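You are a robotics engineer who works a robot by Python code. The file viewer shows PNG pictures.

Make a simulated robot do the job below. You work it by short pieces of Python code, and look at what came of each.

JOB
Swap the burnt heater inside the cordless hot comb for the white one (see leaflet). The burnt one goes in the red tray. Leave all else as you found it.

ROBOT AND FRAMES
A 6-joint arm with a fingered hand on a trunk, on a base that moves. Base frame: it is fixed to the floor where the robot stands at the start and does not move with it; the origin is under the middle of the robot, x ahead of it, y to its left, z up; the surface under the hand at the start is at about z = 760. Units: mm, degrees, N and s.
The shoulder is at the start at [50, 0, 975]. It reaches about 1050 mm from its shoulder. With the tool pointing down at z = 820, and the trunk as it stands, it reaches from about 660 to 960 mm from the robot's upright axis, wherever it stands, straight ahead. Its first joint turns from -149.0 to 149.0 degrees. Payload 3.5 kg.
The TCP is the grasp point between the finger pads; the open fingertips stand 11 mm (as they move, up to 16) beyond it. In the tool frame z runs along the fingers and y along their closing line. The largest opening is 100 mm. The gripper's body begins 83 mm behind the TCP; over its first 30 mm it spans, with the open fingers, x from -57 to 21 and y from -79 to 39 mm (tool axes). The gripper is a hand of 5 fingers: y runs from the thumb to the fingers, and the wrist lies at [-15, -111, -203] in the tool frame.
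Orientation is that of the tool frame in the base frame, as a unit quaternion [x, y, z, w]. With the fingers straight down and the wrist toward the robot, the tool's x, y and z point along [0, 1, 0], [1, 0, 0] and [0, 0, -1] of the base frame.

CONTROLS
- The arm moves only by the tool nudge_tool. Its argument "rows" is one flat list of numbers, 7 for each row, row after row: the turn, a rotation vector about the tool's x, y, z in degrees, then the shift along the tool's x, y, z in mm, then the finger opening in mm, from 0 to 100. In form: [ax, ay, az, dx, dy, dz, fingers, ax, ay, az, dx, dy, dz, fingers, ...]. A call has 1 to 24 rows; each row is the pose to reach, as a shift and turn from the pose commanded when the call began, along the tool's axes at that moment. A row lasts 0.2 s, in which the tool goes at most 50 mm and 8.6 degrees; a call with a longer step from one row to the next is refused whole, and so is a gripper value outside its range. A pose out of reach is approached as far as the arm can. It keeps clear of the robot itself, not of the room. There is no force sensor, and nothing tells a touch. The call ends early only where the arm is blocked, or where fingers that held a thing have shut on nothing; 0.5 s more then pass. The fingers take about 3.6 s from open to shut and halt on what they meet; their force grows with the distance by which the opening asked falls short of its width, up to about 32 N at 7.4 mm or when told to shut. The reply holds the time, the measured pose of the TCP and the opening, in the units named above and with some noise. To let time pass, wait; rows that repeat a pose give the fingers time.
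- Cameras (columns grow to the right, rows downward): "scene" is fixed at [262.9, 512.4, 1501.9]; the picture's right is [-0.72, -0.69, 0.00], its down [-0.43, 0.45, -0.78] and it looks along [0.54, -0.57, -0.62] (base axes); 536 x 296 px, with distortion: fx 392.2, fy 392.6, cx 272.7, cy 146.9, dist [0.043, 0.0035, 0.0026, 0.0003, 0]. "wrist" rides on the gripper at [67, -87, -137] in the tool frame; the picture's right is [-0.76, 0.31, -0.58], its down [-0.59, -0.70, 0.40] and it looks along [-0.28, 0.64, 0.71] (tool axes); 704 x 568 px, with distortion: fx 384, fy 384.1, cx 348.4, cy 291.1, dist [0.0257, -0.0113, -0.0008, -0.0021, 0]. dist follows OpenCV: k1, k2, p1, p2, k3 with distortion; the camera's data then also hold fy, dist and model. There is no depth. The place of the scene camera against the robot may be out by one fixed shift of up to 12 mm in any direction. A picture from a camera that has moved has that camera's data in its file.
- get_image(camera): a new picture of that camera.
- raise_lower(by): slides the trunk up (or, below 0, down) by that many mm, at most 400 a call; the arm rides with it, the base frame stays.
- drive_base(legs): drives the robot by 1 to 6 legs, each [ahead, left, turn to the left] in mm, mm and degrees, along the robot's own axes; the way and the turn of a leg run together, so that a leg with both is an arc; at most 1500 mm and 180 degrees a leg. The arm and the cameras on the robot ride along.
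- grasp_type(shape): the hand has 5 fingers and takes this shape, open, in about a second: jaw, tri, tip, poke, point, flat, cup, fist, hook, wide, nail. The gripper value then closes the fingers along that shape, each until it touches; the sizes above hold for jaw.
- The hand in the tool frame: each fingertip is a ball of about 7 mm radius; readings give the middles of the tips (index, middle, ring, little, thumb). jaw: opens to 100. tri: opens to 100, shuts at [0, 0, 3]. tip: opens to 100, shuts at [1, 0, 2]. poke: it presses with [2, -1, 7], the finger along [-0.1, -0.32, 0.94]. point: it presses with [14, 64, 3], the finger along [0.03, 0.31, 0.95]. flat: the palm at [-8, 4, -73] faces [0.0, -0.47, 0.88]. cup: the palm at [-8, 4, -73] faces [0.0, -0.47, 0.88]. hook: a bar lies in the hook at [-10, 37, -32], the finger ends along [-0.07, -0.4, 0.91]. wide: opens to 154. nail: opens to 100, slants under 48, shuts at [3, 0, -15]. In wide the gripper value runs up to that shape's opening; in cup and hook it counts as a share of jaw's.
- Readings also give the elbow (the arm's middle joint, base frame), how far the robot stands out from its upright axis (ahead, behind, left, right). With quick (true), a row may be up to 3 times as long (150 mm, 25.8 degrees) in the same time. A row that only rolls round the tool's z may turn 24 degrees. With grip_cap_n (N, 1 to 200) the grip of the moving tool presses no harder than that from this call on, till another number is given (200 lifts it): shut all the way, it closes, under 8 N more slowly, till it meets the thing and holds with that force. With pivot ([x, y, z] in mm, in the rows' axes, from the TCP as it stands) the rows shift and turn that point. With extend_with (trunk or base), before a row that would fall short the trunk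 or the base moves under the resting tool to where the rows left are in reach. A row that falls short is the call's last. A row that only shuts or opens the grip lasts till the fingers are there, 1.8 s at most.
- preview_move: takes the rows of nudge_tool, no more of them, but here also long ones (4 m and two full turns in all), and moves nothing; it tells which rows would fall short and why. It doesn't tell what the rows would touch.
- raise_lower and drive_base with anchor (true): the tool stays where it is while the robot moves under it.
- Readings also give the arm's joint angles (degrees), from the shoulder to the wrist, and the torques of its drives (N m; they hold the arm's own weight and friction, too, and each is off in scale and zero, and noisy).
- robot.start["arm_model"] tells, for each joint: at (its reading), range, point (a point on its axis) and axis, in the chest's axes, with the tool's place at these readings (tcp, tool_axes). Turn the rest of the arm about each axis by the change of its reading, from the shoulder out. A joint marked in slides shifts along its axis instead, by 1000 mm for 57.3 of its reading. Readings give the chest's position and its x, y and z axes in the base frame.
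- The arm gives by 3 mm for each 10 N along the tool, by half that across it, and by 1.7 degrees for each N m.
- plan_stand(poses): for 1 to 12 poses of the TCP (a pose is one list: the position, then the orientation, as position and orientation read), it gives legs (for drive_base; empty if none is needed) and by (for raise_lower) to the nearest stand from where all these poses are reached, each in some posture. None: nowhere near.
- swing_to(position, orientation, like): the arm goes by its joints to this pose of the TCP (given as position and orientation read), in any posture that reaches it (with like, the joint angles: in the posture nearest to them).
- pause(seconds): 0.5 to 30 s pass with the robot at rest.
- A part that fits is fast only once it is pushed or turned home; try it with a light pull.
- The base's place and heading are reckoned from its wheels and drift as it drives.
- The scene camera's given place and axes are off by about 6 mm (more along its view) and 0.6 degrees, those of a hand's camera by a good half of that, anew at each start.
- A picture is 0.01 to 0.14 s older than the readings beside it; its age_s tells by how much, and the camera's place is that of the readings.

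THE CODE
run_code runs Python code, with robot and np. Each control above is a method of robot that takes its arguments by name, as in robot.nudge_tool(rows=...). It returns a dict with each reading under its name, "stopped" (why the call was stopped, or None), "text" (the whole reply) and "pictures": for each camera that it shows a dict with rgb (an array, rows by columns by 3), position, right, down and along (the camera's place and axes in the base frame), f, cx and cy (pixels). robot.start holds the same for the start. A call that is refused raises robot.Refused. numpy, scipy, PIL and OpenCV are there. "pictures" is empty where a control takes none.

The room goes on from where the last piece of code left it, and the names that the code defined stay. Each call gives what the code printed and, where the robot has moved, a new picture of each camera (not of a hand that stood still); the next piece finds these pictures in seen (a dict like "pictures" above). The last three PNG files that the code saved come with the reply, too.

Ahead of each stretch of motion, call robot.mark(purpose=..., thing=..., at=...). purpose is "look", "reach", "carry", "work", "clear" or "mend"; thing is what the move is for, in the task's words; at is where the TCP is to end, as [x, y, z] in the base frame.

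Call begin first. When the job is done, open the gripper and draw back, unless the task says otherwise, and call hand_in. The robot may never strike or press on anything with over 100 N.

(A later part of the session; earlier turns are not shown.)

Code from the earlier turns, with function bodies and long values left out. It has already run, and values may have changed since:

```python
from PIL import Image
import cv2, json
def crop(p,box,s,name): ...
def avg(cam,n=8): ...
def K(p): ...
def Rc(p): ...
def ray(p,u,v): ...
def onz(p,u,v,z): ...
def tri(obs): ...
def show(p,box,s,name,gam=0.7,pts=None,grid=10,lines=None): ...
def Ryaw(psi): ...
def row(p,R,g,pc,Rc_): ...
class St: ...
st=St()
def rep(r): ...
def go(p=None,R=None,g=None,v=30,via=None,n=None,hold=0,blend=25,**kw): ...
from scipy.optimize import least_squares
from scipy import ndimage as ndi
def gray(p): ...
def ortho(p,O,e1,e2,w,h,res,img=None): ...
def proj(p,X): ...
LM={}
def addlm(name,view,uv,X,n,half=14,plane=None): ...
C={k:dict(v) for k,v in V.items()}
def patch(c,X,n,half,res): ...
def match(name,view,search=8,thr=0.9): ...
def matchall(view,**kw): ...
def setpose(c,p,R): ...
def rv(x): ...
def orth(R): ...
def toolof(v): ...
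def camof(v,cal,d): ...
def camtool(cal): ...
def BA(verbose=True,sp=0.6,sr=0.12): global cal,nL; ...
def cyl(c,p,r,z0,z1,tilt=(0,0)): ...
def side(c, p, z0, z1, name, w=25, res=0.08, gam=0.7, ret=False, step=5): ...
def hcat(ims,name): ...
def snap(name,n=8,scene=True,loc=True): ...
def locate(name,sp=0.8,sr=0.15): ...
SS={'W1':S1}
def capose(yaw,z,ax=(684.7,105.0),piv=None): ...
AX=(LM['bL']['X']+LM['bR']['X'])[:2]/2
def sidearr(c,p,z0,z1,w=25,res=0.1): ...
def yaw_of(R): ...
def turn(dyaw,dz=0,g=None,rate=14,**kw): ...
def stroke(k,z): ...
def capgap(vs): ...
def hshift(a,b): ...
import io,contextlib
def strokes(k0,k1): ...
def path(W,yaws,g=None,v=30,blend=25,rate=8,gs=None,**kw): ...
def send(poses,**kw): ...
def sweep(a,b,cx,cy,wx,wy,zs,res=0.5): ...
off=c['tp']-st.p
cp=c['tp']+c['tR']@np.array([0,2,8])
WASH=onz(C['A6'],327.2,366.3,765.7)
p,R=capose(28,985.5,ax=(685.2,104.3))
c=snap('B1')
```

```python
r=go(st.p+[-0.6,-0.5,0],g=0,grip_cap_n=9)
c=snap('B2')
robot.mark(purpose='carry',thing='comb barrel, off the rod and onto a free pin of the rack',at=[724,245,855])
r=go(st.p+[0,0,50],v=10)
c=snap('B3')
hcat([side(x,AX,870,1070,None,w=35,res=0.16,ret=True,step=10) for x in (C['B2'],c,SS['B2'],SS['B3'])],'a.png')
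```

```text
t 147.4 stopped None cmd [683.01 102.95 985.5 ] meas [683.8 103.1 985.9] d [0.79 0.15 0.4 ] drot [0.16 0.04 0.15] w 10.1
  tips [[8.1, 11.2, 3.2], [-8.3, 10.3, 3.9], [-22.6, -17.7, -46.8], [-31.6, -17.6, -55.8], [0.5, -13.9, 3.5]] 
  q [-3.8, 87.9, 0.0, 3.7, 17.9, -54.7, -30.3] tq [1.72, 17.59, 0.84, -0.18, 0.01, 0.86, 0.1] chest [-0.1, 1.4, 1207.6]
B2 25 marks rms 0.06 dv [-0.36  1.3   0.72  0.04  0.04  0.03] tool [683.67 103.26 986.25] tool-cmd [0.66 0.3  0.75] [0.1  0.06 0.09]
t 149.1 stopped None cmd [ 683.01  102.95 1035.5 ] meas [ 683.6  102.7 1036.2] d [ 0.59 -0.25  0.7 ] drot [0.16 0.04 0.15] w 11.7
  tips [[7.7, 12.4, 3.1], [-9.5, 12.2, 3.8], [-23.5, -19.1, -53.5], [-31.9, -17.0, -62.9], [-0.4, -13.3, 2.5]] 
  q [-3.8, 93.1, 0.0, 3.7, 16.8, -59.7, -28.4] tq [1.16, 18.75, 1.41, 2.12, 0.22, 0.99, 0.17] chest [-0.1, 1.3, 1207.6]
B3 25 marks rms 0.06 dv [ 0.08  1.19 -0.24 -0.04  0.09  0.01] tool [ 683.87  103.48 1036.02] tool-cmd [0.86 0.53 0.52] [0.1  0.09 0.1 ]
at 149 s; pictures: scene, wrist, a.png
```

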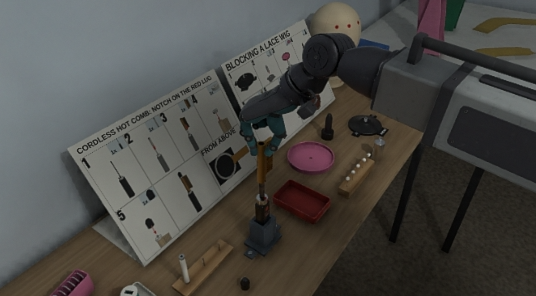

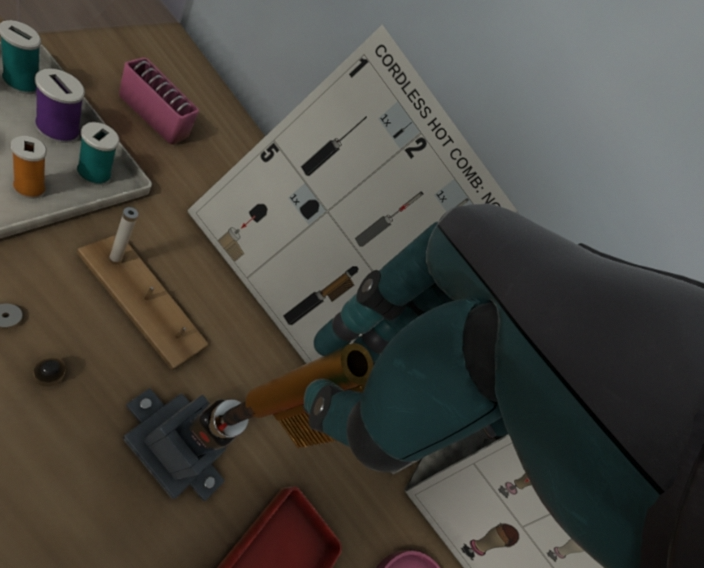

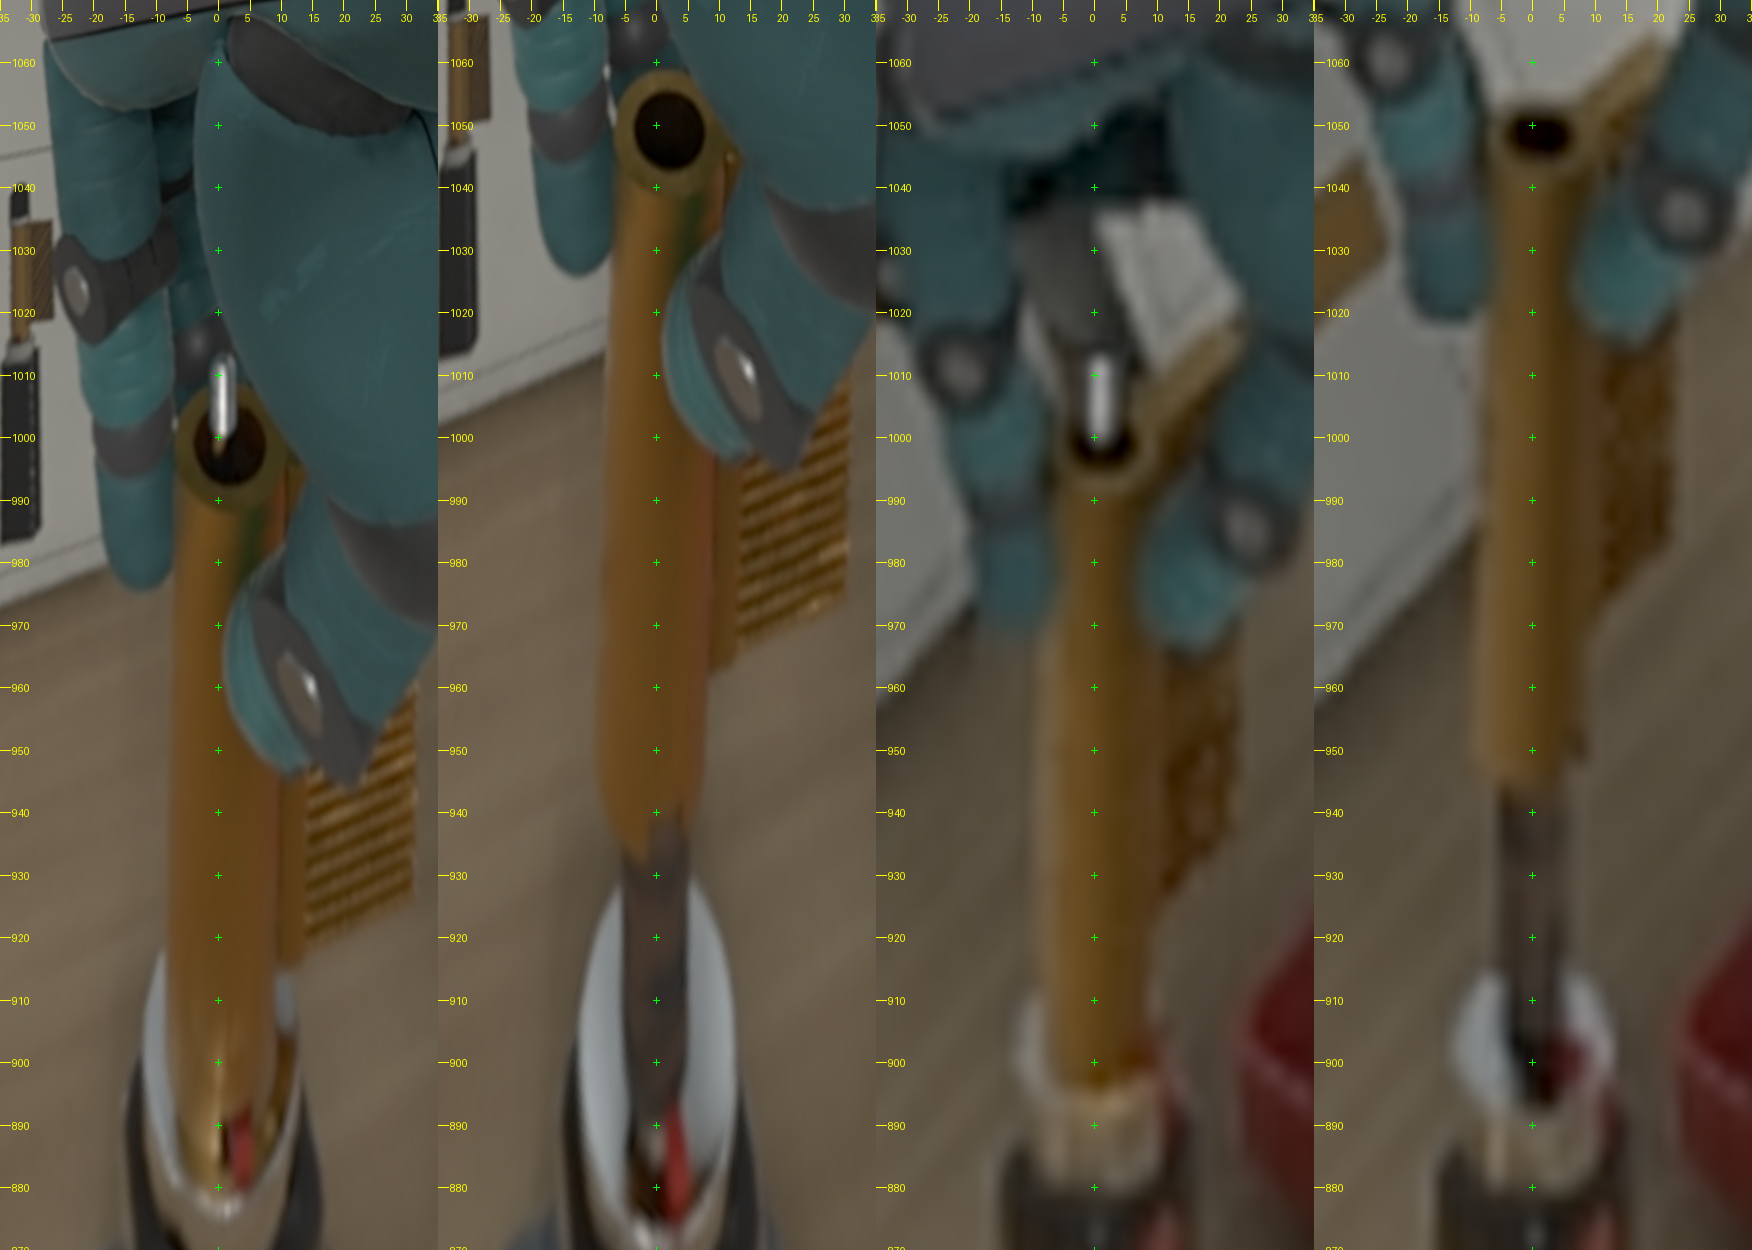

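```python
r=go(st.p+[0,-0.8,76],v=16)
c=snap('B4')
hcat([side(x,AX,880,1140,None,w=35,res=0.19,ret=True,step=10) for x in (c,SS['B4'])],'a.png')
show(c,(170,340,390,470),6,'b.png',gam=0.55)
```

```text
t 151.0 stopped None cmd [ 683.01  102.15 1111.5 ] meas [ 684.1  103.3 1112.7] d [1.09 1.15 1.2 ] drot [0.16 0.04 0.15] w 11.0
  tips [[7.7, 11.0, 2.9], [-9.5, 12.2, 3.8], [-23.5, -19.1, -53.5], [-31.9, -17.0, -62.9], [-0.4, -13.3, 2.5]] 
  q [-3.7, 101.0, 0.0, 4.3, 15.8, -67.4, -26.0] tq [1.26, 18.67, 1.18, 6.23, 0.2, 1.01, 0.05] chest [0.0, 1.4, 1207.6]
B4 25 marks rms 0.05 dv [ 0.3   1.07  0.54 -0.   -0.04  0.07] tool [ 684.74  102.19 1112.38] tool-cmd [1.73 0.03 0.88] [0.15 0.02 0.11]
at 151 s; pictures: scene, wrist, a.png, b.png
```

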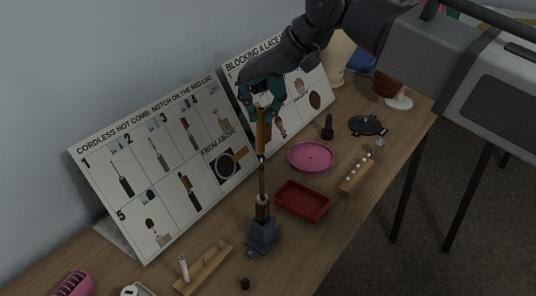

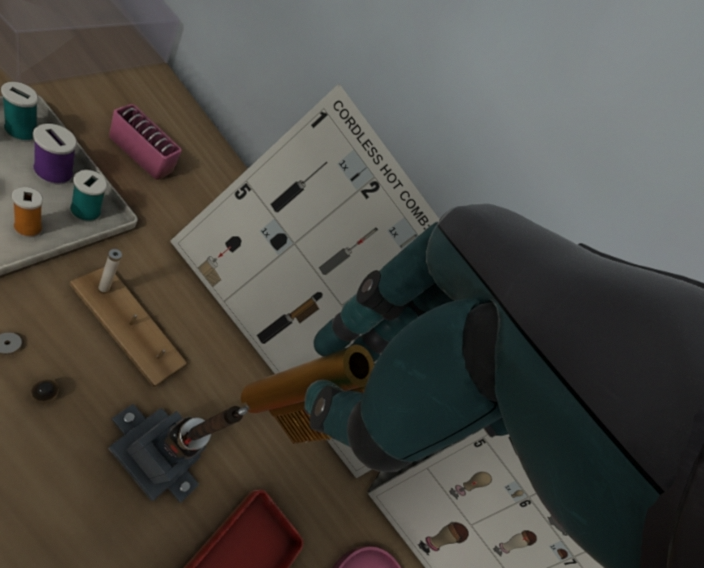

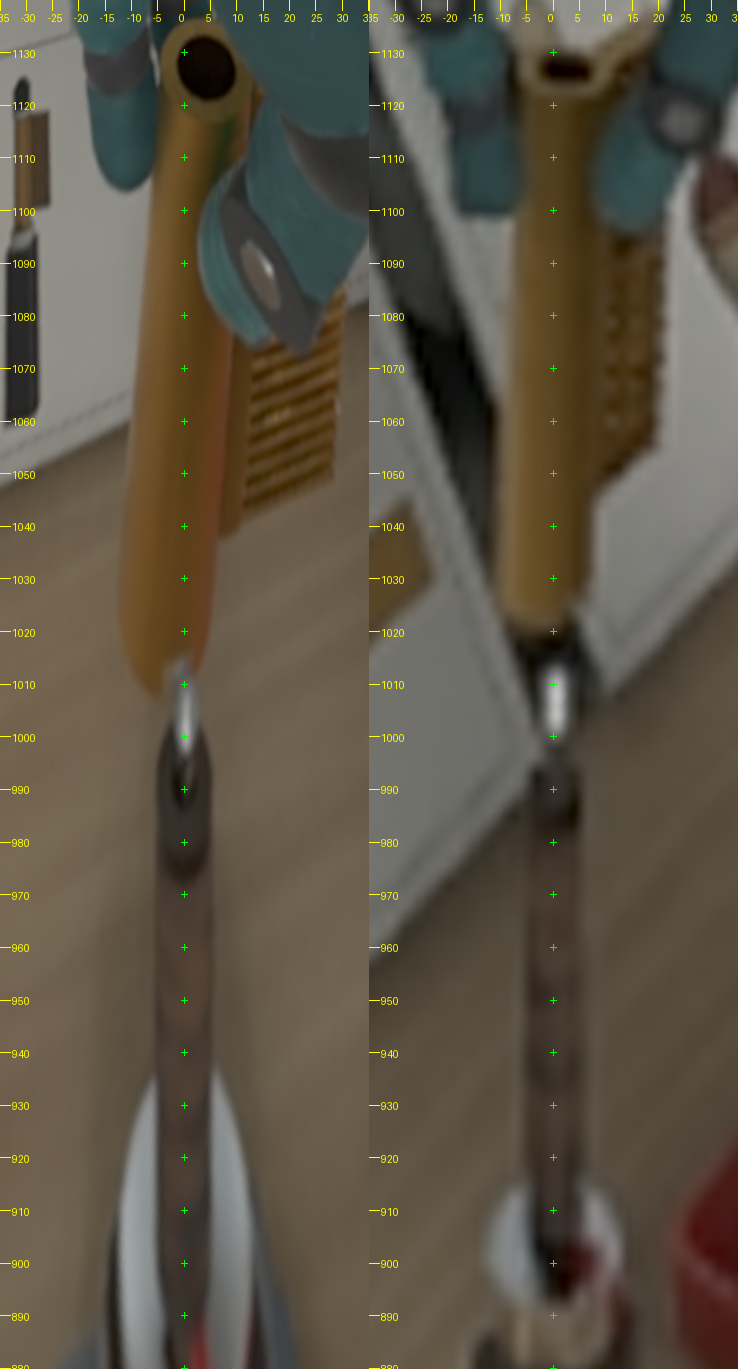

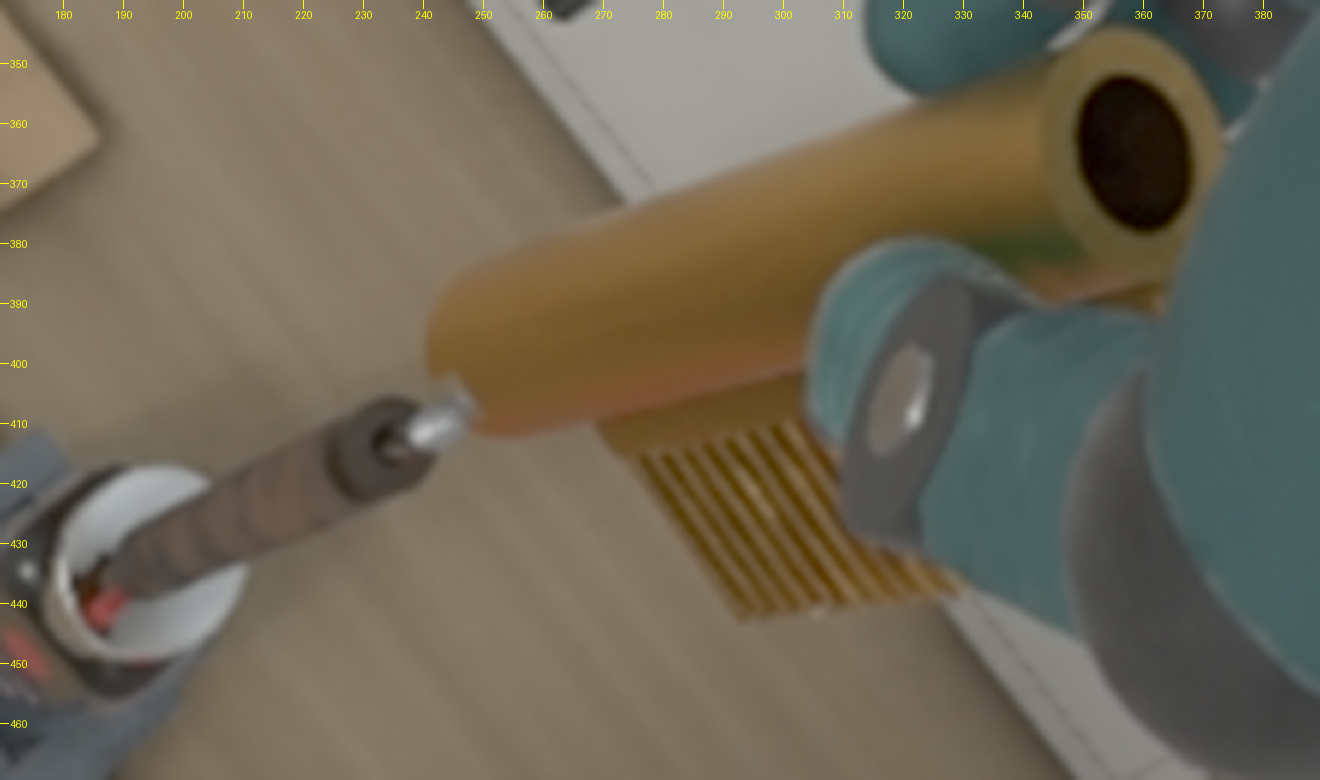

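```python
def frame(a):
    u=np.cross([0,1,0],a);u/=np.linalg.norm(u); return u,np.cross(a,u)
def modelpts(c,x,items):
    # x: bottom centre (3), slope (2). items: ('side',r,h0,h1,sign) or ('arc',r,h,a0,a1): angle 0 faces the camera, + is the picture's right (upright view)
    B=x[:3]; a=np.array([x[3],x[4],1.]); a/=np.linalg.norm(a)
    d=c['position']-B; d-=a*(d@a); D=np.linalg.norm(d); f=d/D; s=np.cross(a,f)
    P=[];T=[];I=[]
    for k,it in enumerate(items):
        if it[0]=='side':
            _,r,h0,h1,sg=it; n=max(2,int((h1-h0)/2)); h=np.linspace(h0,h1,n)
            q=B+h[:,None]*a+r*(f*r/D+sg*s*np.sqrt(1-(r/D)**2)); P.append(q); T.append(q+0.1*a)
        else:
            _,r,h,a0,a1=it; n=max(3,int(abs(a1-a0)*r/57)); t=np.radians(np.linspace(a0,a1,n))
            g=lambda t:B+h*a+r*(np.cos(t)[:,None]*f+np.sin(t)[:,None]*s)
            P.append(g(t));T.append(g(t+.01))
        I+=[k]*n
    uv=proj(c,np.vstack(P)); t=proj(c,np.vstack(T))-uv; t/=np.linalg.norm(t,axis=1)[:,None]
    return uv,np.c_[-t[:,1],t[:,0]],np.array(I)
def edges(c,uv,nr,rng):
    s=np.arange(-rng-2,rng+2.01,0.125); img=c.setdefault('f32',c['rgbf'].astype(np.float32)); t=np.c_[nr[:,1],-nr[:,0]]
    prof=0
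    for o in(-1,0,1):
        q=(uv[:,None,:]+s[None,:,None]*nr[:,None,:]+o*t[:,None,:]).astype(np.float32)
        prof=prof+cv2.remap(img,q[...,0],q[...,1],cv2.INTER_LINEAR)/3
    g=ndi.gaussian_filter1d(prof,4,axis=1,order=1)*8
    m=g.mean(2,keepdims=True); g=np.sqrt((m[...,0]*0.7)**2+((g-m)**2).sum(2))
    w=g*np.exp(-0.5*(s/rng)**2)*(np.abs(s)<=rng); i=w.argmax(1); out=[];amp=[]
    for k,j in enumerate(i):
        while 0<j<len(s)-1 and max(g[k,j-1],g[k,j+1])>g[k,j]: j+= 1 if g[k,j+1]>g[k,j-1] else -1
        ww=np.clip(g[k]-0.6*g[k,j],0,None)*(np.abs(s-s[j])<1.3); out.append((ww*s).sum()/max(ww.sum(),1e-9)); amp.append(g[k,j])
    return uv+np.array(out)[:,None]*nr,np.array(amp)
def fitcyl(views,x0,prior=(5,5,5,0.1,0.1),rngs=(4,3,2,1.5),verbose=True):
    x0=np.array(x0,float); x=x0.copy()
    for rng in rngs:
        E=[]
        for c,items in views:
            uv,nr,I=modelpts(c,x,items); e,amp=edges(c,uv,nr,rng if c['rgb'].shape[1]>600 else min(rng,1.5)); E.append((e,np.clip(amp/4,0,1)))
        def res(x):
            o=[]
            for (c,items),(e,w) in zip(views,E):
                uv,nr,I=modelpts(c,x,items); o.append((((e-uv)*nr).sum(1),w,I))
            return o
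        s=least_squares(lambda x:np.concatenate([r*w/0.4 for r,w,I in res(x)]+[(x-x0)/np.array(prior)]),x,loss='soft_l1',x_scale=[1,1,1,.01,.01]); x=s.x
    if verbose:
        for r,w,I in res(x): print('   res',[(round(float(np.median(r[I==k])),2),round(float(np.std(r[I==k])),2)) for k in range(I.max()+1)])
        print('   bottom',x[:3],'lean deg',np.degrees(np.arctan(x[3:])))
    return x
def drawfit(views,x,name,H=800):
    ims=[]
    for c,items in views:
        uv,_,_=modelpts(c,x,items); m=12 if c['rgb'].shape[1]>600 else 8; b=np.r_[uv.min(0)-m,uv.max(0)+m].astype(int)
        f=io.BytesIO(); f.name='x.png'; show(c,b,min(H/(b[3]-b[1]),1100/(b[2]-b[0])),f,gam=0.55,pts=uv); ims.append(Image.open(f))
    hcat(ims,name)
RB,rB,LB=8.9,5.7,97.
BW=[('side',RB,2,66,-1),('side',RB,1,10,1),('arc',rB,LB,-180,175),('arc',RB,LB,-170,-90),('arc',RB,0,-85,-12),('arc',RB,0,55,85)]
BS=[('side',RB,3,62,-1),('side',RB,2,12,1),('arc',rB,LB,-180,175),('arc',RB,0,-70,20)]
vw=[(C['B4'],BW),(SS['B4'],BS)]
xb=fitcyl(vw,[685.5,107.8,1027,0.02,-0.08]); drawfit(vw,xb,'a.png')
print('wrist only'); fitcyl(vw[:1],xb,prior=(5,5,0.05,.1,.1))
def intool(c,x,L):
    a=np.array([x[3],x[4],1.]); a/=np.linalg.norm(a)
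    return c['tR'].T@(x[:3]-c['tp']),c['tR'].T@(x[:3]+L*a-c['tp'])
print(intool(C['B4'],xb,LB))
x3=fitcyl([(C['B3'],BW),(SS['B3'],BS)],[685.5,105.8,951,0.01,-0.035]); print(intool(C['B3'],x3,LB))
x1=fitcyl([(C['B1'],[('side',RB,20,90,-1)]+BW[2:4]),(SS['B1'],[('side',RB,15,90,-1),('arc',rB,LB,-90,90)])],[685.5,104.3,901,0.01,-0.015]); print(intool(C['B1'],x1,LB))
```

```text
res [(0.07, 0.36), (-0.24, 0.03), (-0.16, 0.08), (0.14, 0.12), (0.01, 0.1), (-0.37, 0.08)]
   res [(0.31, 0.49), (0.39, 0.08), (-0.18, 0.22), (-0.32, 0.39)]
   bottom [ 685.37  108.   1028.41] lean deg [ 0.83 -4.8 ]
wrist only
   res [(0.11, 0.35), (-0.16, 0.03), (-0.17, 0.09), (0.11, 0.12), (0.03, 0.12), (-0.27, 0.09)]
   bottom [ 685.44  108.02 1028.4 ] lean deg [ 0.81 -4.82]
(array([ 4.62,  3.22, 83.99]), array([ -2.96,   0.71, -12.68]))
   res [(0.19, 0.42), (-0.53, 0.11), (-0.1, 0.12), (0.08, 0.18), (0.09, 0.09), (-0.61, 0.05)]
   res [(0.21, 0.12), (-0.06, 0.16), (-0.18, 0.31), (-0.32, 0.11)]
   bottom [685.82 105.18 951.39] lean deg [ 0.1  -1.75]
(array([ 0.39,  2.57, 84.63]), array([ -2.08,   1.26, -12.33]))
   res [(0.05, 0.37), (0.14, 0.42), (0.18, 0.84)]
   res [(0.02, 0.11), (0.14, 0.37)]
   bottom [685.83 103.88 901.59] lean deg [ 0.07 -0.52]
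(array([-0.81,  1.37, 84.63]), array([ -1.39,   1.  , -12.37]))
at 151 s; pictures: a.png
```

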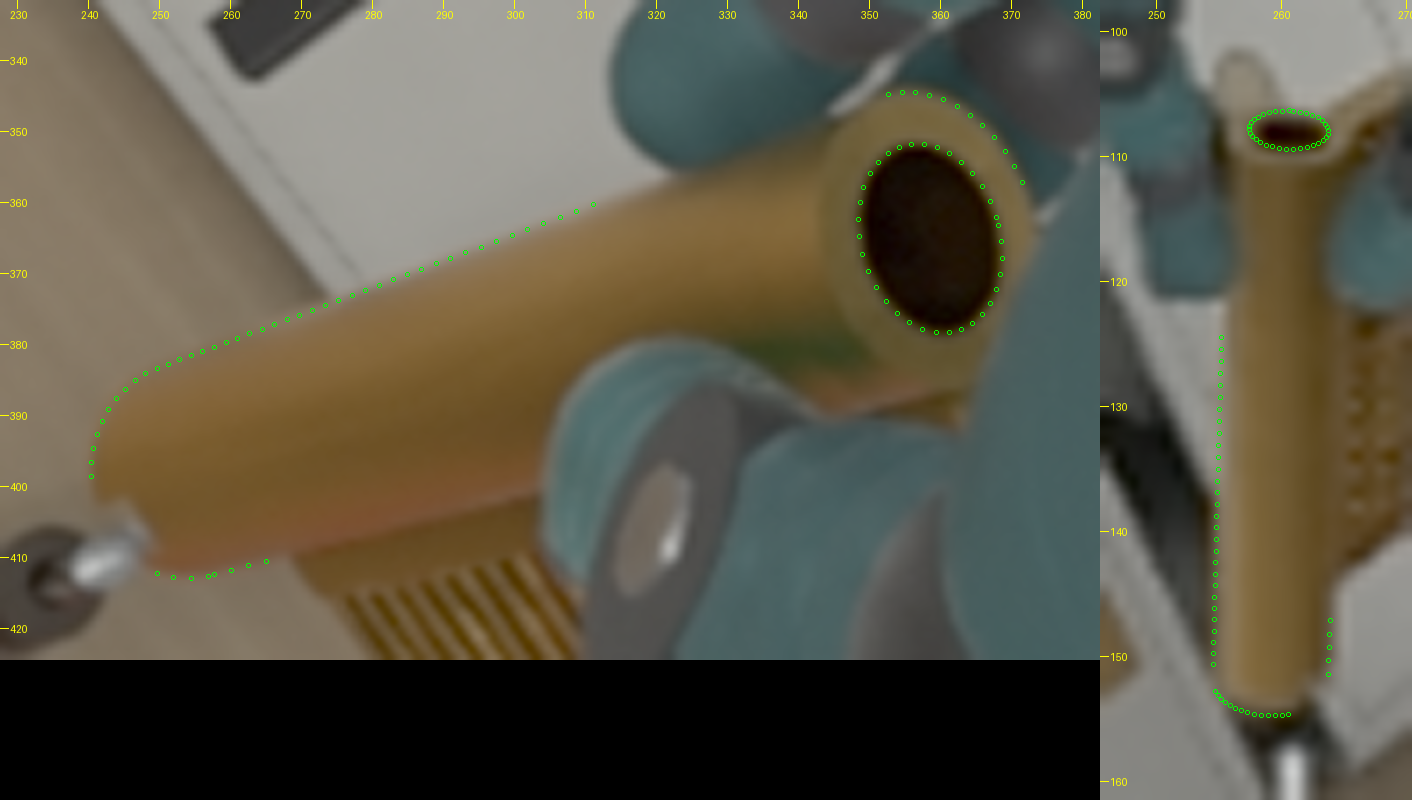

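```python
RB,rB=8.75,5.6
BW=[('side',RB,2,66,-1),('side',RB,1,10,1),('arc',rB,LB,-180,175),('arc',RB,LB,-170,-90),('arc',RB,0,-85,-12),('arc',RB,0,55,85)]
BS=[('side',RB,3,62,-1),('side',RB,2,12,1),('arc',rB,LB,-180,175),('arc',RB,0,-70,20)]
def incmd(c,x,L):
    # the held part in the frame of the commanded pose
    a=np.array([x[3],x[4],1.]); a/=np.linalg.norm(a); p,R=c['cmd']
    return R.T@(x[:3]-p),R.T@a
def aim(target,Bt,at,yaw):
    a=Ryaw(yaw)@at; w=np.cross(a,[0,0,1.]); tv=np.degrees(w/np.linalg.norm(w)*np.arcsin(np.linalg.norm(w)))
    R=rv(tv)@Ryaw(yaw); return np.array(target,float)-R@Bt,R,tv
def predict(Bt,at):
    a=st.R@at; return np.r_[st.p+st.R@Bt,a[:2]/a[2]]
Bt,at=incmd(C['B4'],xb,LB)
PIN2=LM['pin2t']['X'].copy(); tgt=PIN2[:2]+[0,-1.5]
p,R,tv=aim([*tgt,808],Bt,at,20); print(p,tv)
r=path([[p[0],p[1],1115.],p],[20,20],v=30,blend=60,tilt=tv)
c=snap('B5')
vw=[(c,BW),(SS['B5'],BS)]
xb=fitcyl(vw,predict(Bt,at),rngs=(6,4,3,2,1.5),prior=(5,5,1,.1,.1)); drawfit(vw,xb,'a.png'); print(intool(c,xb,LB))
hcat([side(x,PIN2,750,930,None,w=35,res=0.16,ret=True,step=10) for x in (c,SS['B5'])],'b.png')
```

```text
[722.42 246.15 891.25] [-4.87 -0.15  0.  ]
t 154.5 stopped None cmd [722.42 246.15 891.25] meas [723.  246.4 890.9] d [ 0.58  0.25 -0.35] drot [-0.28 -0.01  0.04] w 11.0
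  tips [[7.7, 11.0, 2.9], [-9.5, 12.2, 3.8], [-23.5, -19.1, -53.5], [-31.9, -17.0, -62.9], [-0.4, -13.3, 2.5]] 
  q [-20.1, 79.7, 0.0, 8.1, -5.7, -44.3, 1.3] tq [1.96, 20.15, 0.87, -4.52, -0.41, 1.07, 0.08] chest [0.0, 1.8, 1207.6]
B5 11 marks rms 0.08 dv [ 0.55  1.25 -0.48  0.12  0.04 -0.  ] tool [723.22 245.51 891.22] tool-cmd [ 0.8  -0.64 -0.02] [-0.28  0.05 -0.06]
   res [(0.06, 0.23), (-0.0, 0.04), (-0.14, 0.1), (0.2, 0.15), (0.09, 0.09), (-0.23, 0.04)]
   res [(0.25, 0.08), (-0.12, 0.72), (-0.27, 0.32), (-0.09, 0.35)]
   bottom [723.79 244.79 808.59] lean deg [-0.04 -0.16]
(array([ 6.15,  2.68, 82.37]), array([ -2.31,  -0.29, -14.22]))
at 154 s; pictures: scene, wrist, a.png, b.png
```

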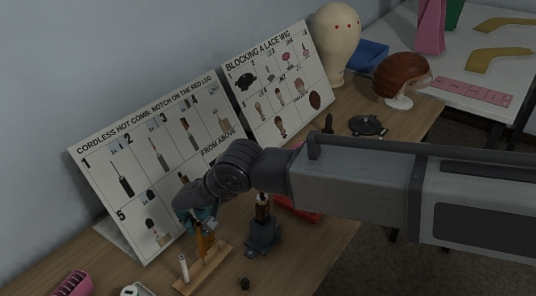

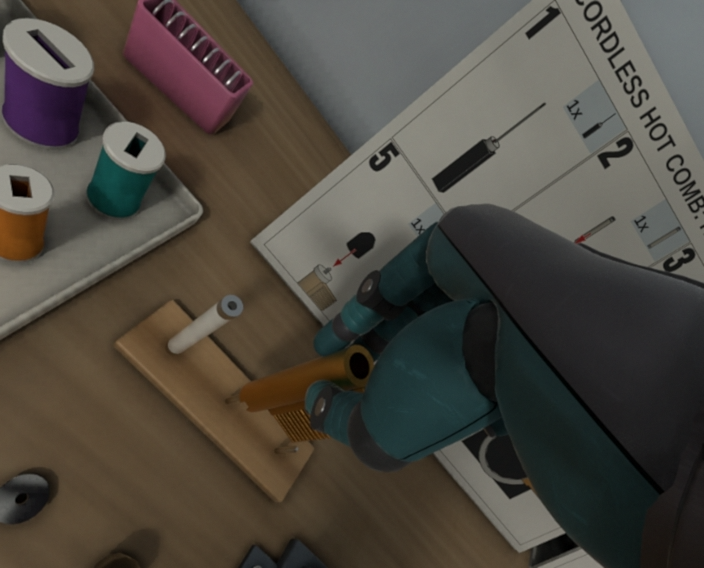

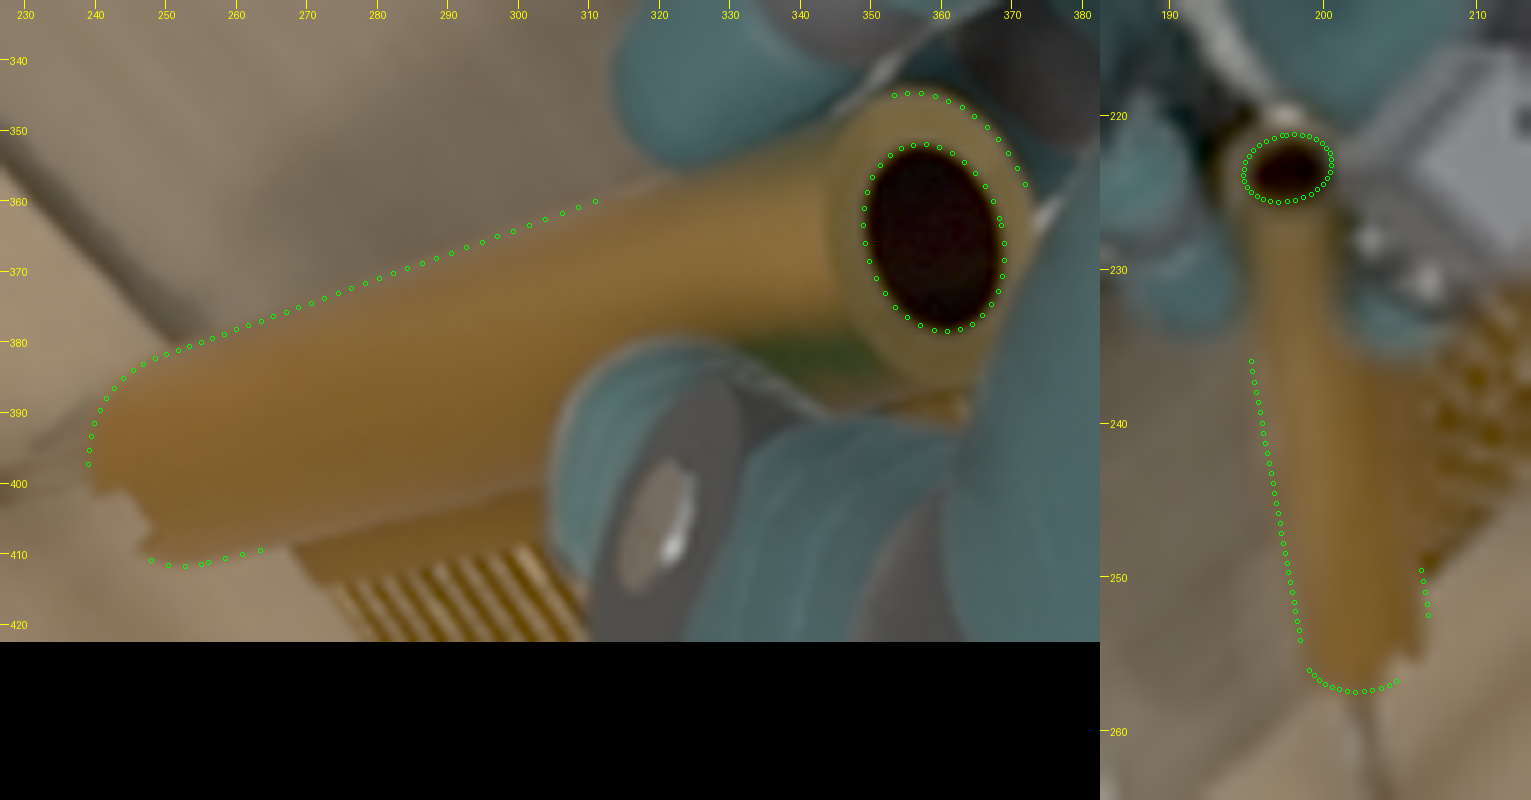

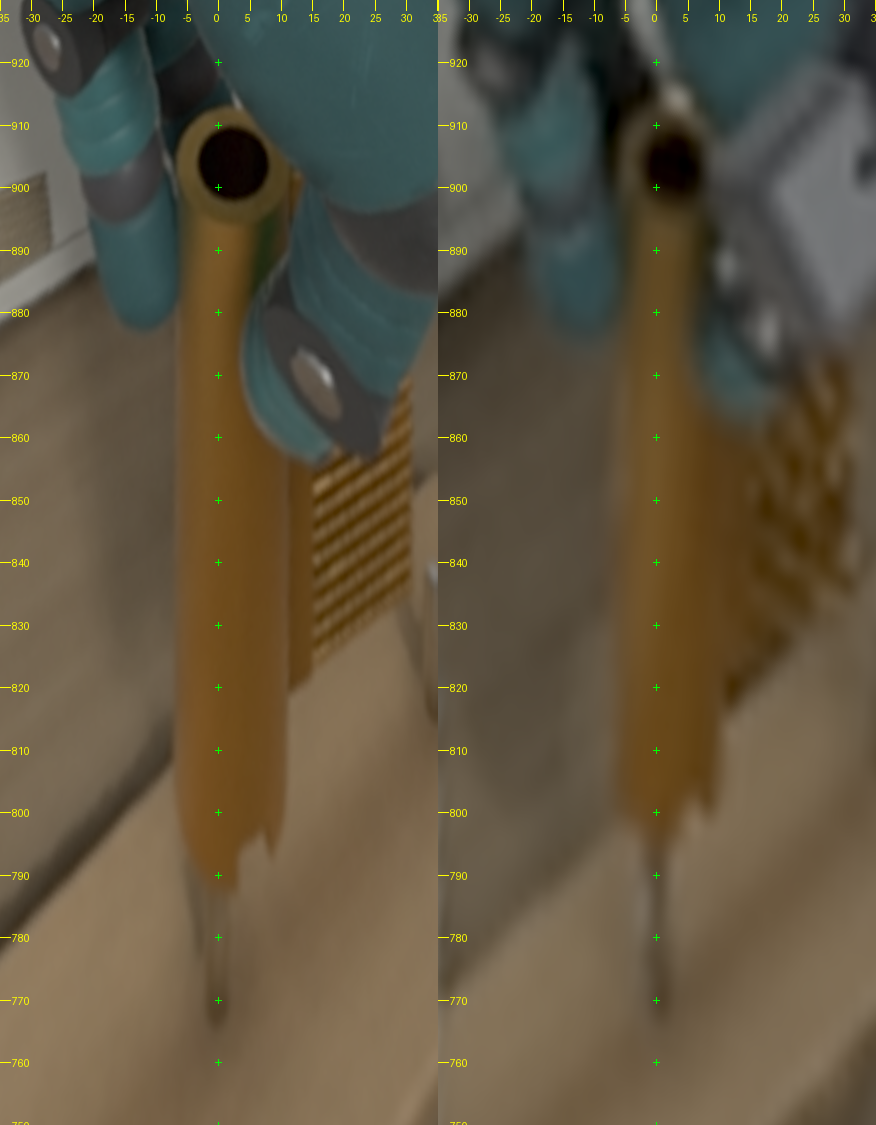

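```python
r=go(st.p+[0.8,0,-38.2],v=9)
c=snap('B6')
vw=[(c,BW),(SS['B6'],BS)]
xb=fitcyl(vw,[725.8,244.4,769,0,0],prior=(5,5,0.1,.1,.1)); print(intool(c,xb,LB))
hcat([side(x,PIN2,740,890,None,w=35,res=0.16,ret=True,step=10) for x in (c,SS['B6'])],'b.png')
```

```text
t 156.0 stopped None cmd [723.22 246.15 853.05] meas [724.7 245.2 852.3] d [ 1.48 -0.95 -0.75] drot [-0.28 -0.01  0.04] w 11.4
  tips [[7.7, 11.0, 2.9], [-9.5, 12.2, 3.8], [-23.5, -19.1, -53.5], [-31.9, -17.0, -62.9], [-0.4, -13.7, 3.2]] 
  q [-20.1, 76.3, 0.0, 8.6, -6.0, -40.9, 1.7] tq [2.1, 20.48, 1.17, -5.62, -0.31, 1.05, 0.11] chest [0.0, 1.8, 1207.6]
B6 6 marks rms 0.06 dv [-0.43  1.27 -0.76 -0.02  0.05 -0.17] tool [725.12 245.63 852.6 ] tool-cmd [ 1.89 -0.52 -0.45] [-0.39  0.07 -0.1 ]
   res [(-0.19, 0.16), (0.57, 0.14), (-0.13, 0.14), (0.3, 0.12), (-0.06, 0.14), (0.09, 0.09)]
   res [(0.32, 0.12), (-0.0, 0.12), (-0.19, 0.23), (-0.38, 0.09)]
   bottom [726.1  245.11 769.11] lean deg [ 0.16 -0.52]
(array([ 6.41,  3.25, 83.19]), array([ -2.9 ,   0.3 , -13.32]))
at 156 s; pictures: scene, wrist, b.png
```

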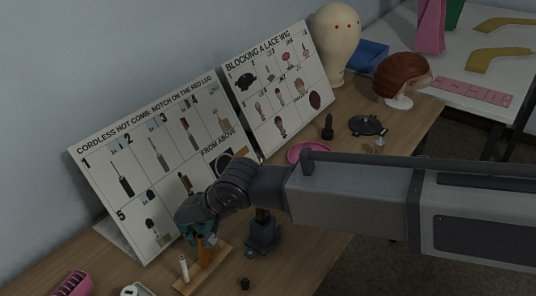

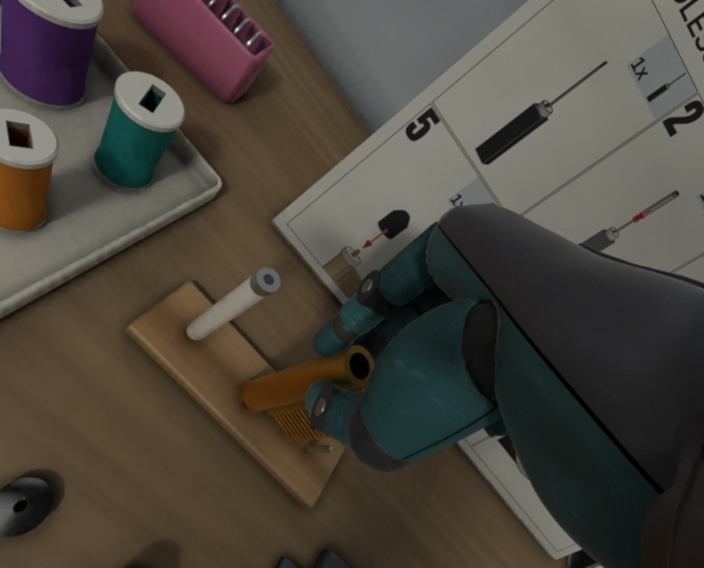

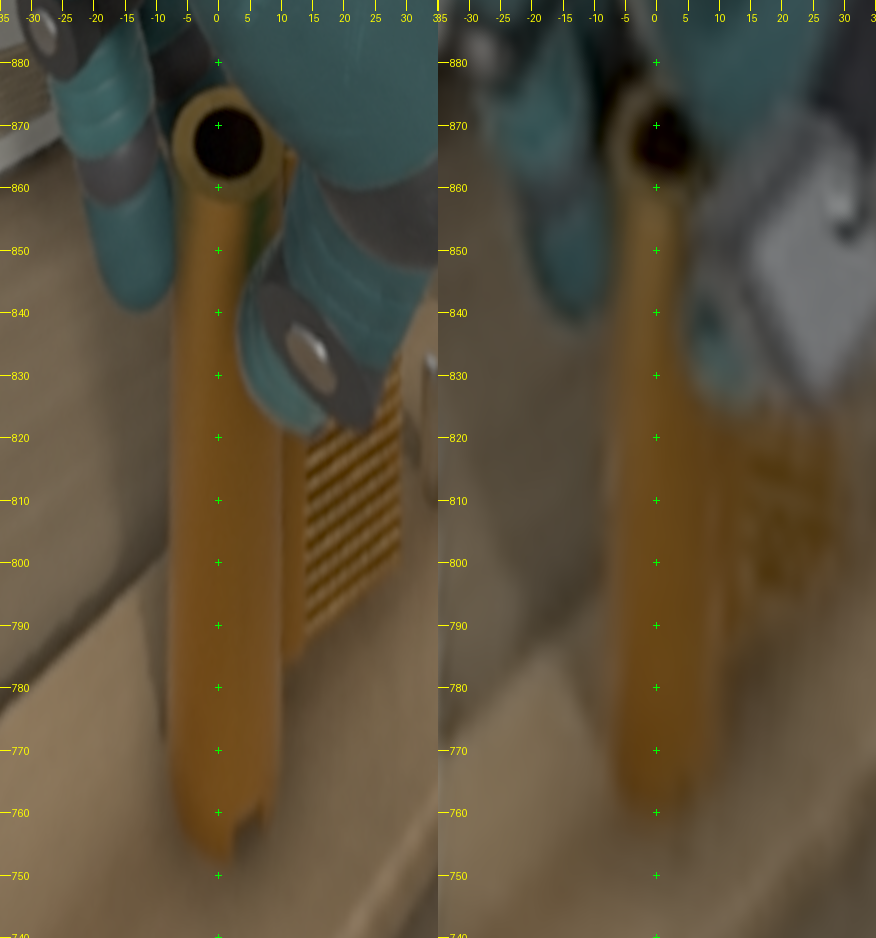

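```python
robot.mark(purpose='clear',thing='comb barrel',at=[723,246,900])
q=st.p+[0,0,-0.7]
r=send([(q,st.R,0),(q,st.R,32)])
c=snap('B7')
BW2=[('side',RB,2,90,-1),('side',RB,1,10,1),('arc',rB,LB,-180,175),('arc',RB,LB,-170,-90),('arc',RB,0,-85,-12),('arc',RB,0,55,85)]
vw=[(c,BW2)]
xb=fitcyl(vw,[725.8,244.4,769,0,0],prior=(5,5,0.1,.1,.1)); print(intool(c,xb,LB))
hcat([side(x,PIN2,740,890,None,w=35,res=0.16,ret=True,step=10) for x in (c,SS['B7'])],'b.png')
```

```text
t 157.7 stopped None cmd [723.22 246.15 852.35] meas [724.9 245.4 852.1] d [ 1.68 -0.75 -0.25] drot [-0.44 -0.04  0.05] w 34.1
  tips [[7.6, 22.9, 2.7], [-9.1, 23.9, 4.3], [-24.3, -17.9, -43.7], [-33.7, -16.0, -50.3], [-0.4, -24.1, 3.6]] 
  q [-20.1, 76.3, 0.0, 8.7, -6.1, -41.0, 1.8] tq [1.27, 19.11, 1.54, -5.93, -0.38, 1.0, 0.06] chest [-0.1, 1.8, 1207.6]
B7 6 marks rms 0.06 dv [-0.3   1.21 -0.87 -0.03  0.05 -0.17] tool [725.43 245.78 852.4 ] tool-cmd [ 2.21 -0.37  0.06] [-0.43  0.07 -0.11]
   res [(-0.05, 1.33), (2.37, 0.49), (0.11, 1.62), (-0.08, 1.56), (0.06, 0.38), (-0.16, 0.67)]
   bottom [726.95 247.97 769.01] lean deg [-0.47 -4.12]
(array([ 8.82,  4.7 , 82.84]), array([ -5.88,  -1.34, -12.85]))
at 158 s; pictures: scene, wrist, b.png
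```

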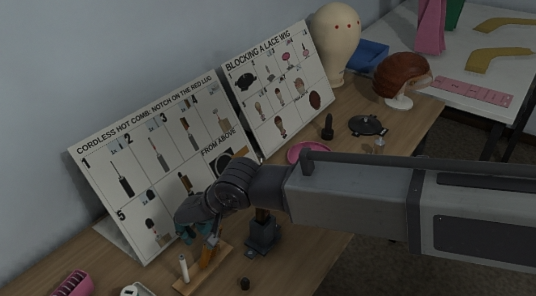

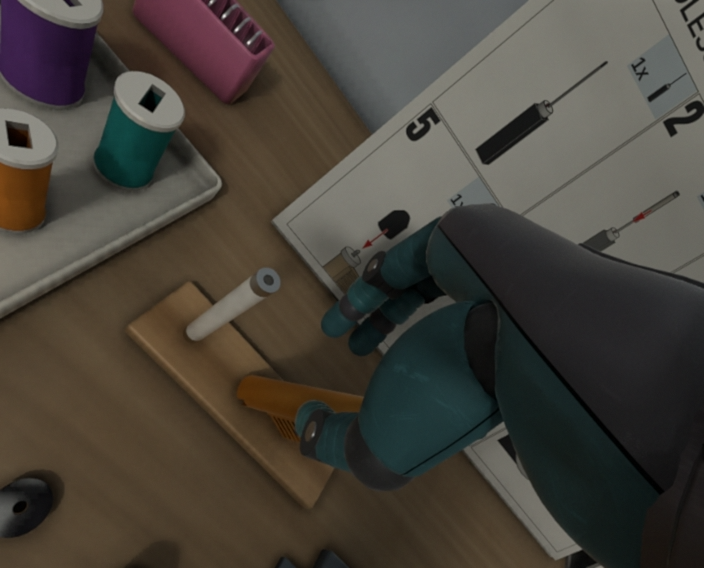

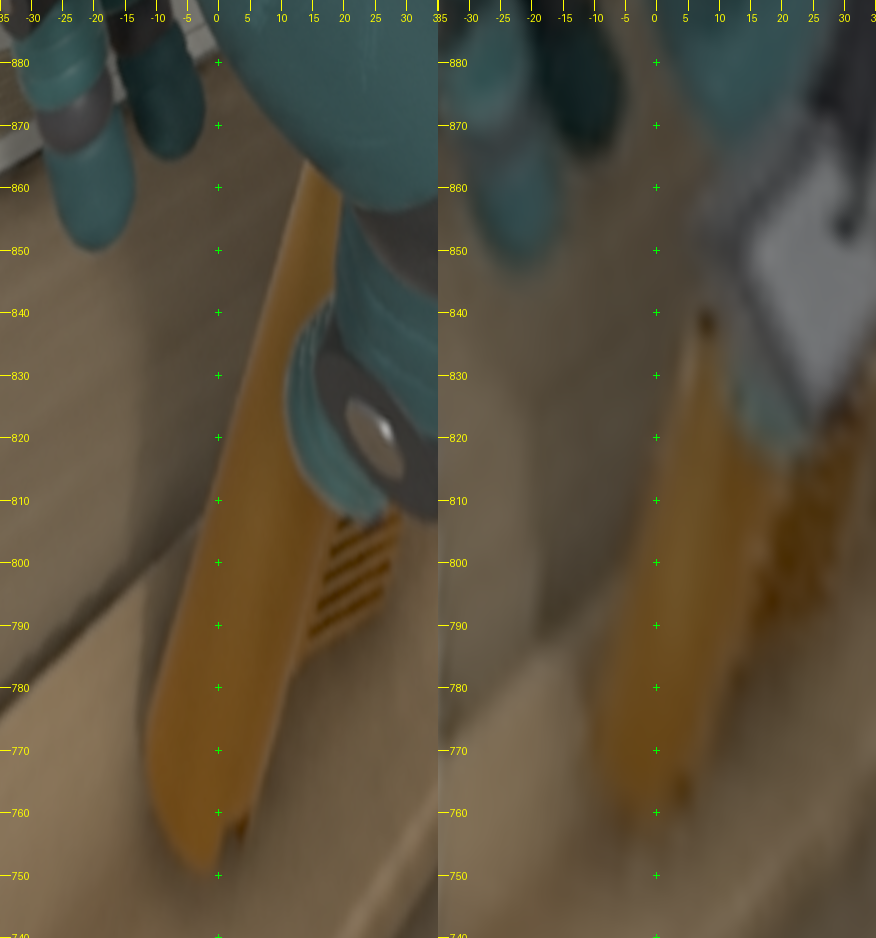

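```python
r=path([st.p+[0,0,75]],[20],v=25)
c=snap('B8')
hcat([side(x,PIN2,740,890,None,w=60,res=0.16,ret=True,step=10) for x in (c,SS['B8'])],'b.png')
```

```text
t 159.3 stopped None cmd [723.22 246.15 927.35] meas [723.2 246.9 927.8] d [-0.02  0.75  0.45] drot [-0.09  0.26 -0.03] w 34.1
  tips [[7.6, 22.9, 2.7], [-9.1, 23.9, 4.3], [-24.1, -16.0, -41.3], [-33.8, -15.5, -49.5], [-0.4, -24.1, 3.6]] 
  q [-20.1, 83.1, 0.0, 7.9, -5.0, -47.9, 0.8] tq [1.33, 19.2, 1.45, -2.75, -0.37, 0.9, 0.11] chest [-0.1, 1.8, 1207.6]
B8 16 marks rms 0.09 dv [ 0.55  0.45  0.13 -0.11  0.05  0.01] tool [724.7  247.53 927.61] tool-cmd [1.48 1.38 0.26] [-0.09  0.27 -0.13]
at 159 s; pictures: scene, wrist, b.png
```

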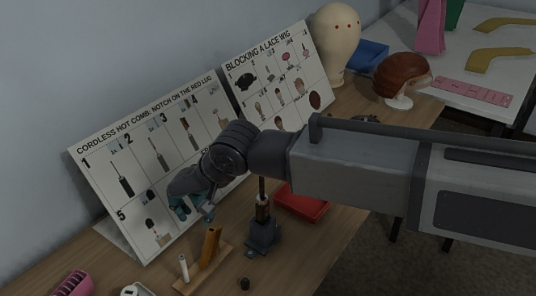

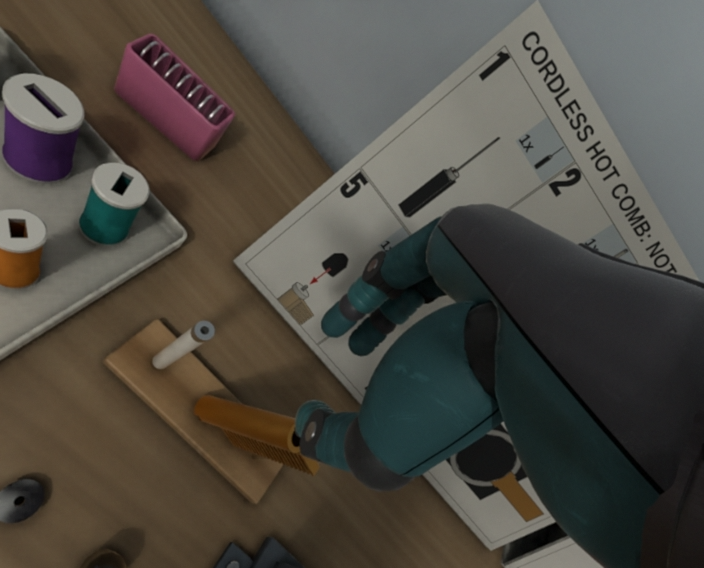

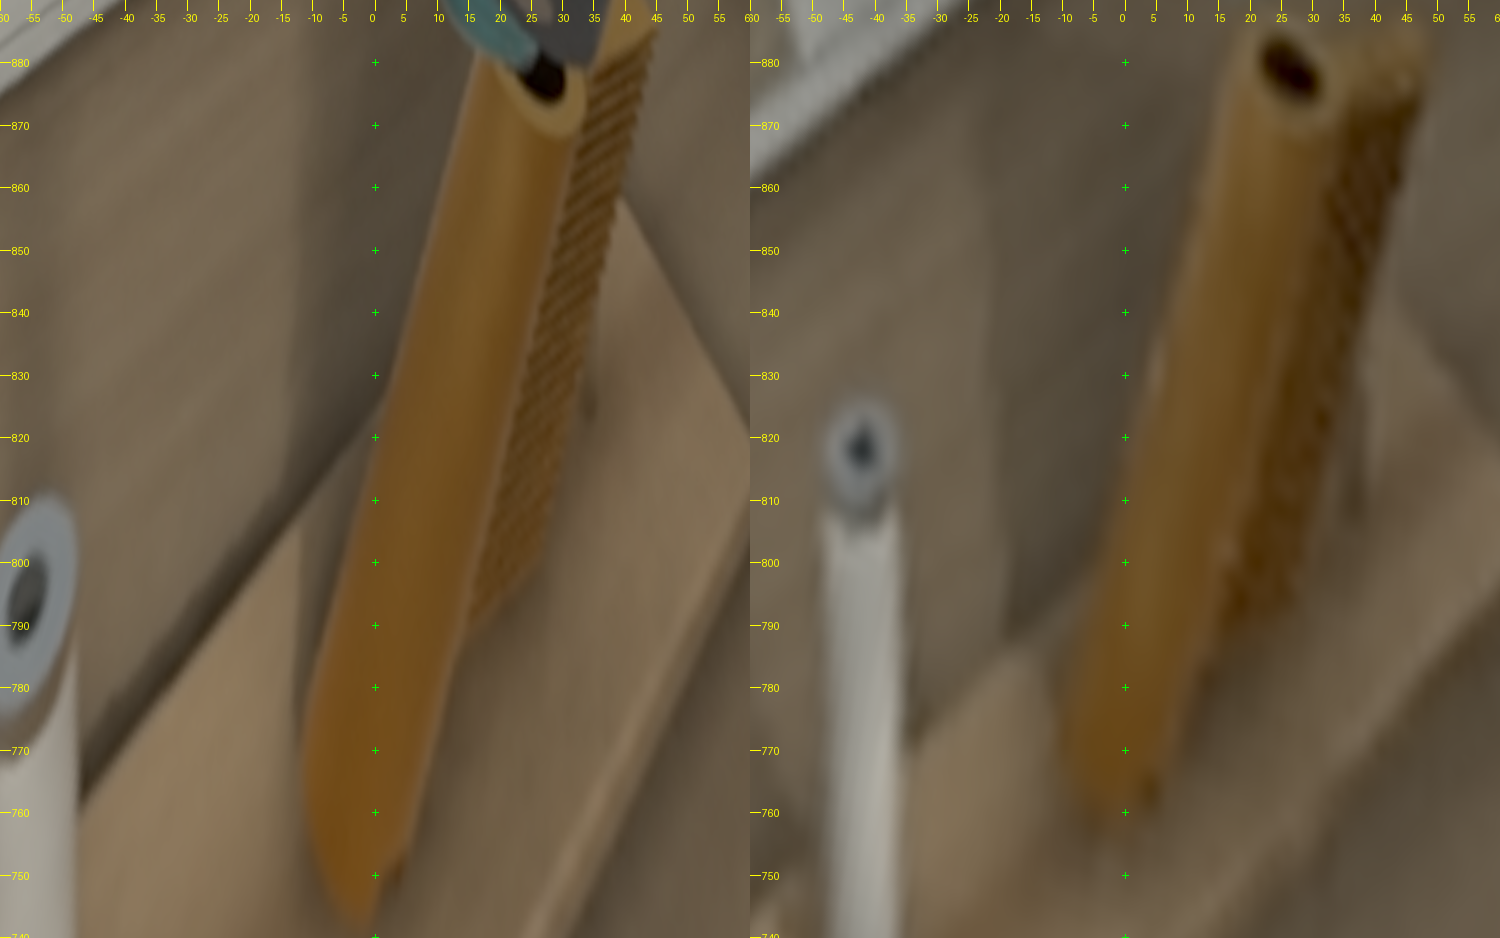

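```python
p,R=capose(30,980,ax=(684.6,103.8))
robot.mark(purpose='reach',thing='burnt heater',at=[float(x) for x in p])
r=path([[715,215,1042.],[p[0],p[1],1045.],p],[25,30,30],g=28,v=34,blend=35,tilt=[0,0,0])
c=snap('H1')
hcat([side(x,AX,870,1030,None,w=35,res=0.13,ret=True,step=5) for x in (c,SS['H1'])],'a.png')
show(c,(220,330,400,450),7,'b.png',gam=0.55)
RH,LH=5.2,88.
HW=[('side',RH,15,80,-1),('side',RH,15,84,1),('arc',RH,LH,-150,-95),('arc',RH,LH,95,150)]
HS=[('side',RH,15,80,-1),('side',RH,15,80,1)]
vw=[(c,HW),(SS['H1'],HS),(C['B4'],HW[:2])]
xh=fitcyl(vw,[*AX,901.6,0,0],prior=(3,3,1,.05,.05),rngs=(2,1.5,1.5)); drawfit(vw[:2],xh,'c.png'); print(intool(c,xh,LH))
```

```text
t 162.0 stopped None cmd [683.04 102.9  980.  ] meas [686.9 103.1 980.2] d [3.86 0.2  0.2 ] drot [ 0.11  0.2  -0.16] w 30.7
  tips [[7.9, 20.2, 2.8], [-9.0, 21.3, 3.1], [-24.1, -16.0, -41.3], [-33.8, -16.0, -48.9], [0.3, -22.5, 2.5]] 
  q [-3.5, 87.3, 0.0, 4.0, 19.2, -54.9, -32.8] tq [1.36, 17.57, 1.63, -0.81, 0.15, 0.79, 0.06] chest [-0.1, 1.4, 1207.6]
H1 23 marks rms 0.05 dv [0.05 2.02 0.72 0.06 0.04 0.01] tool [685.73 103.74 980.64] tool-cmd [2.69 0.84 0.64] [ 0.11  0.13 -0.19]
   res [(-0.49, 0.13), (0.33, 0.12), (0.08, 0.14), (-0.12, 0.07)]
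   res [(-0.4, 0.14), (0.03, 0.12)]
   res [(-0.05, 0.22), (0.27, 0.3)]
   bottom [683.83 104.82 905.61] lean deg [ 0.42 -0.06]
(array([ 1.68, -1.04, 75.03]), array([  1.51,  -0.61, -12.96]))
at 162 s; pictures: scene, wrist, a.png, b.png, c.png
```

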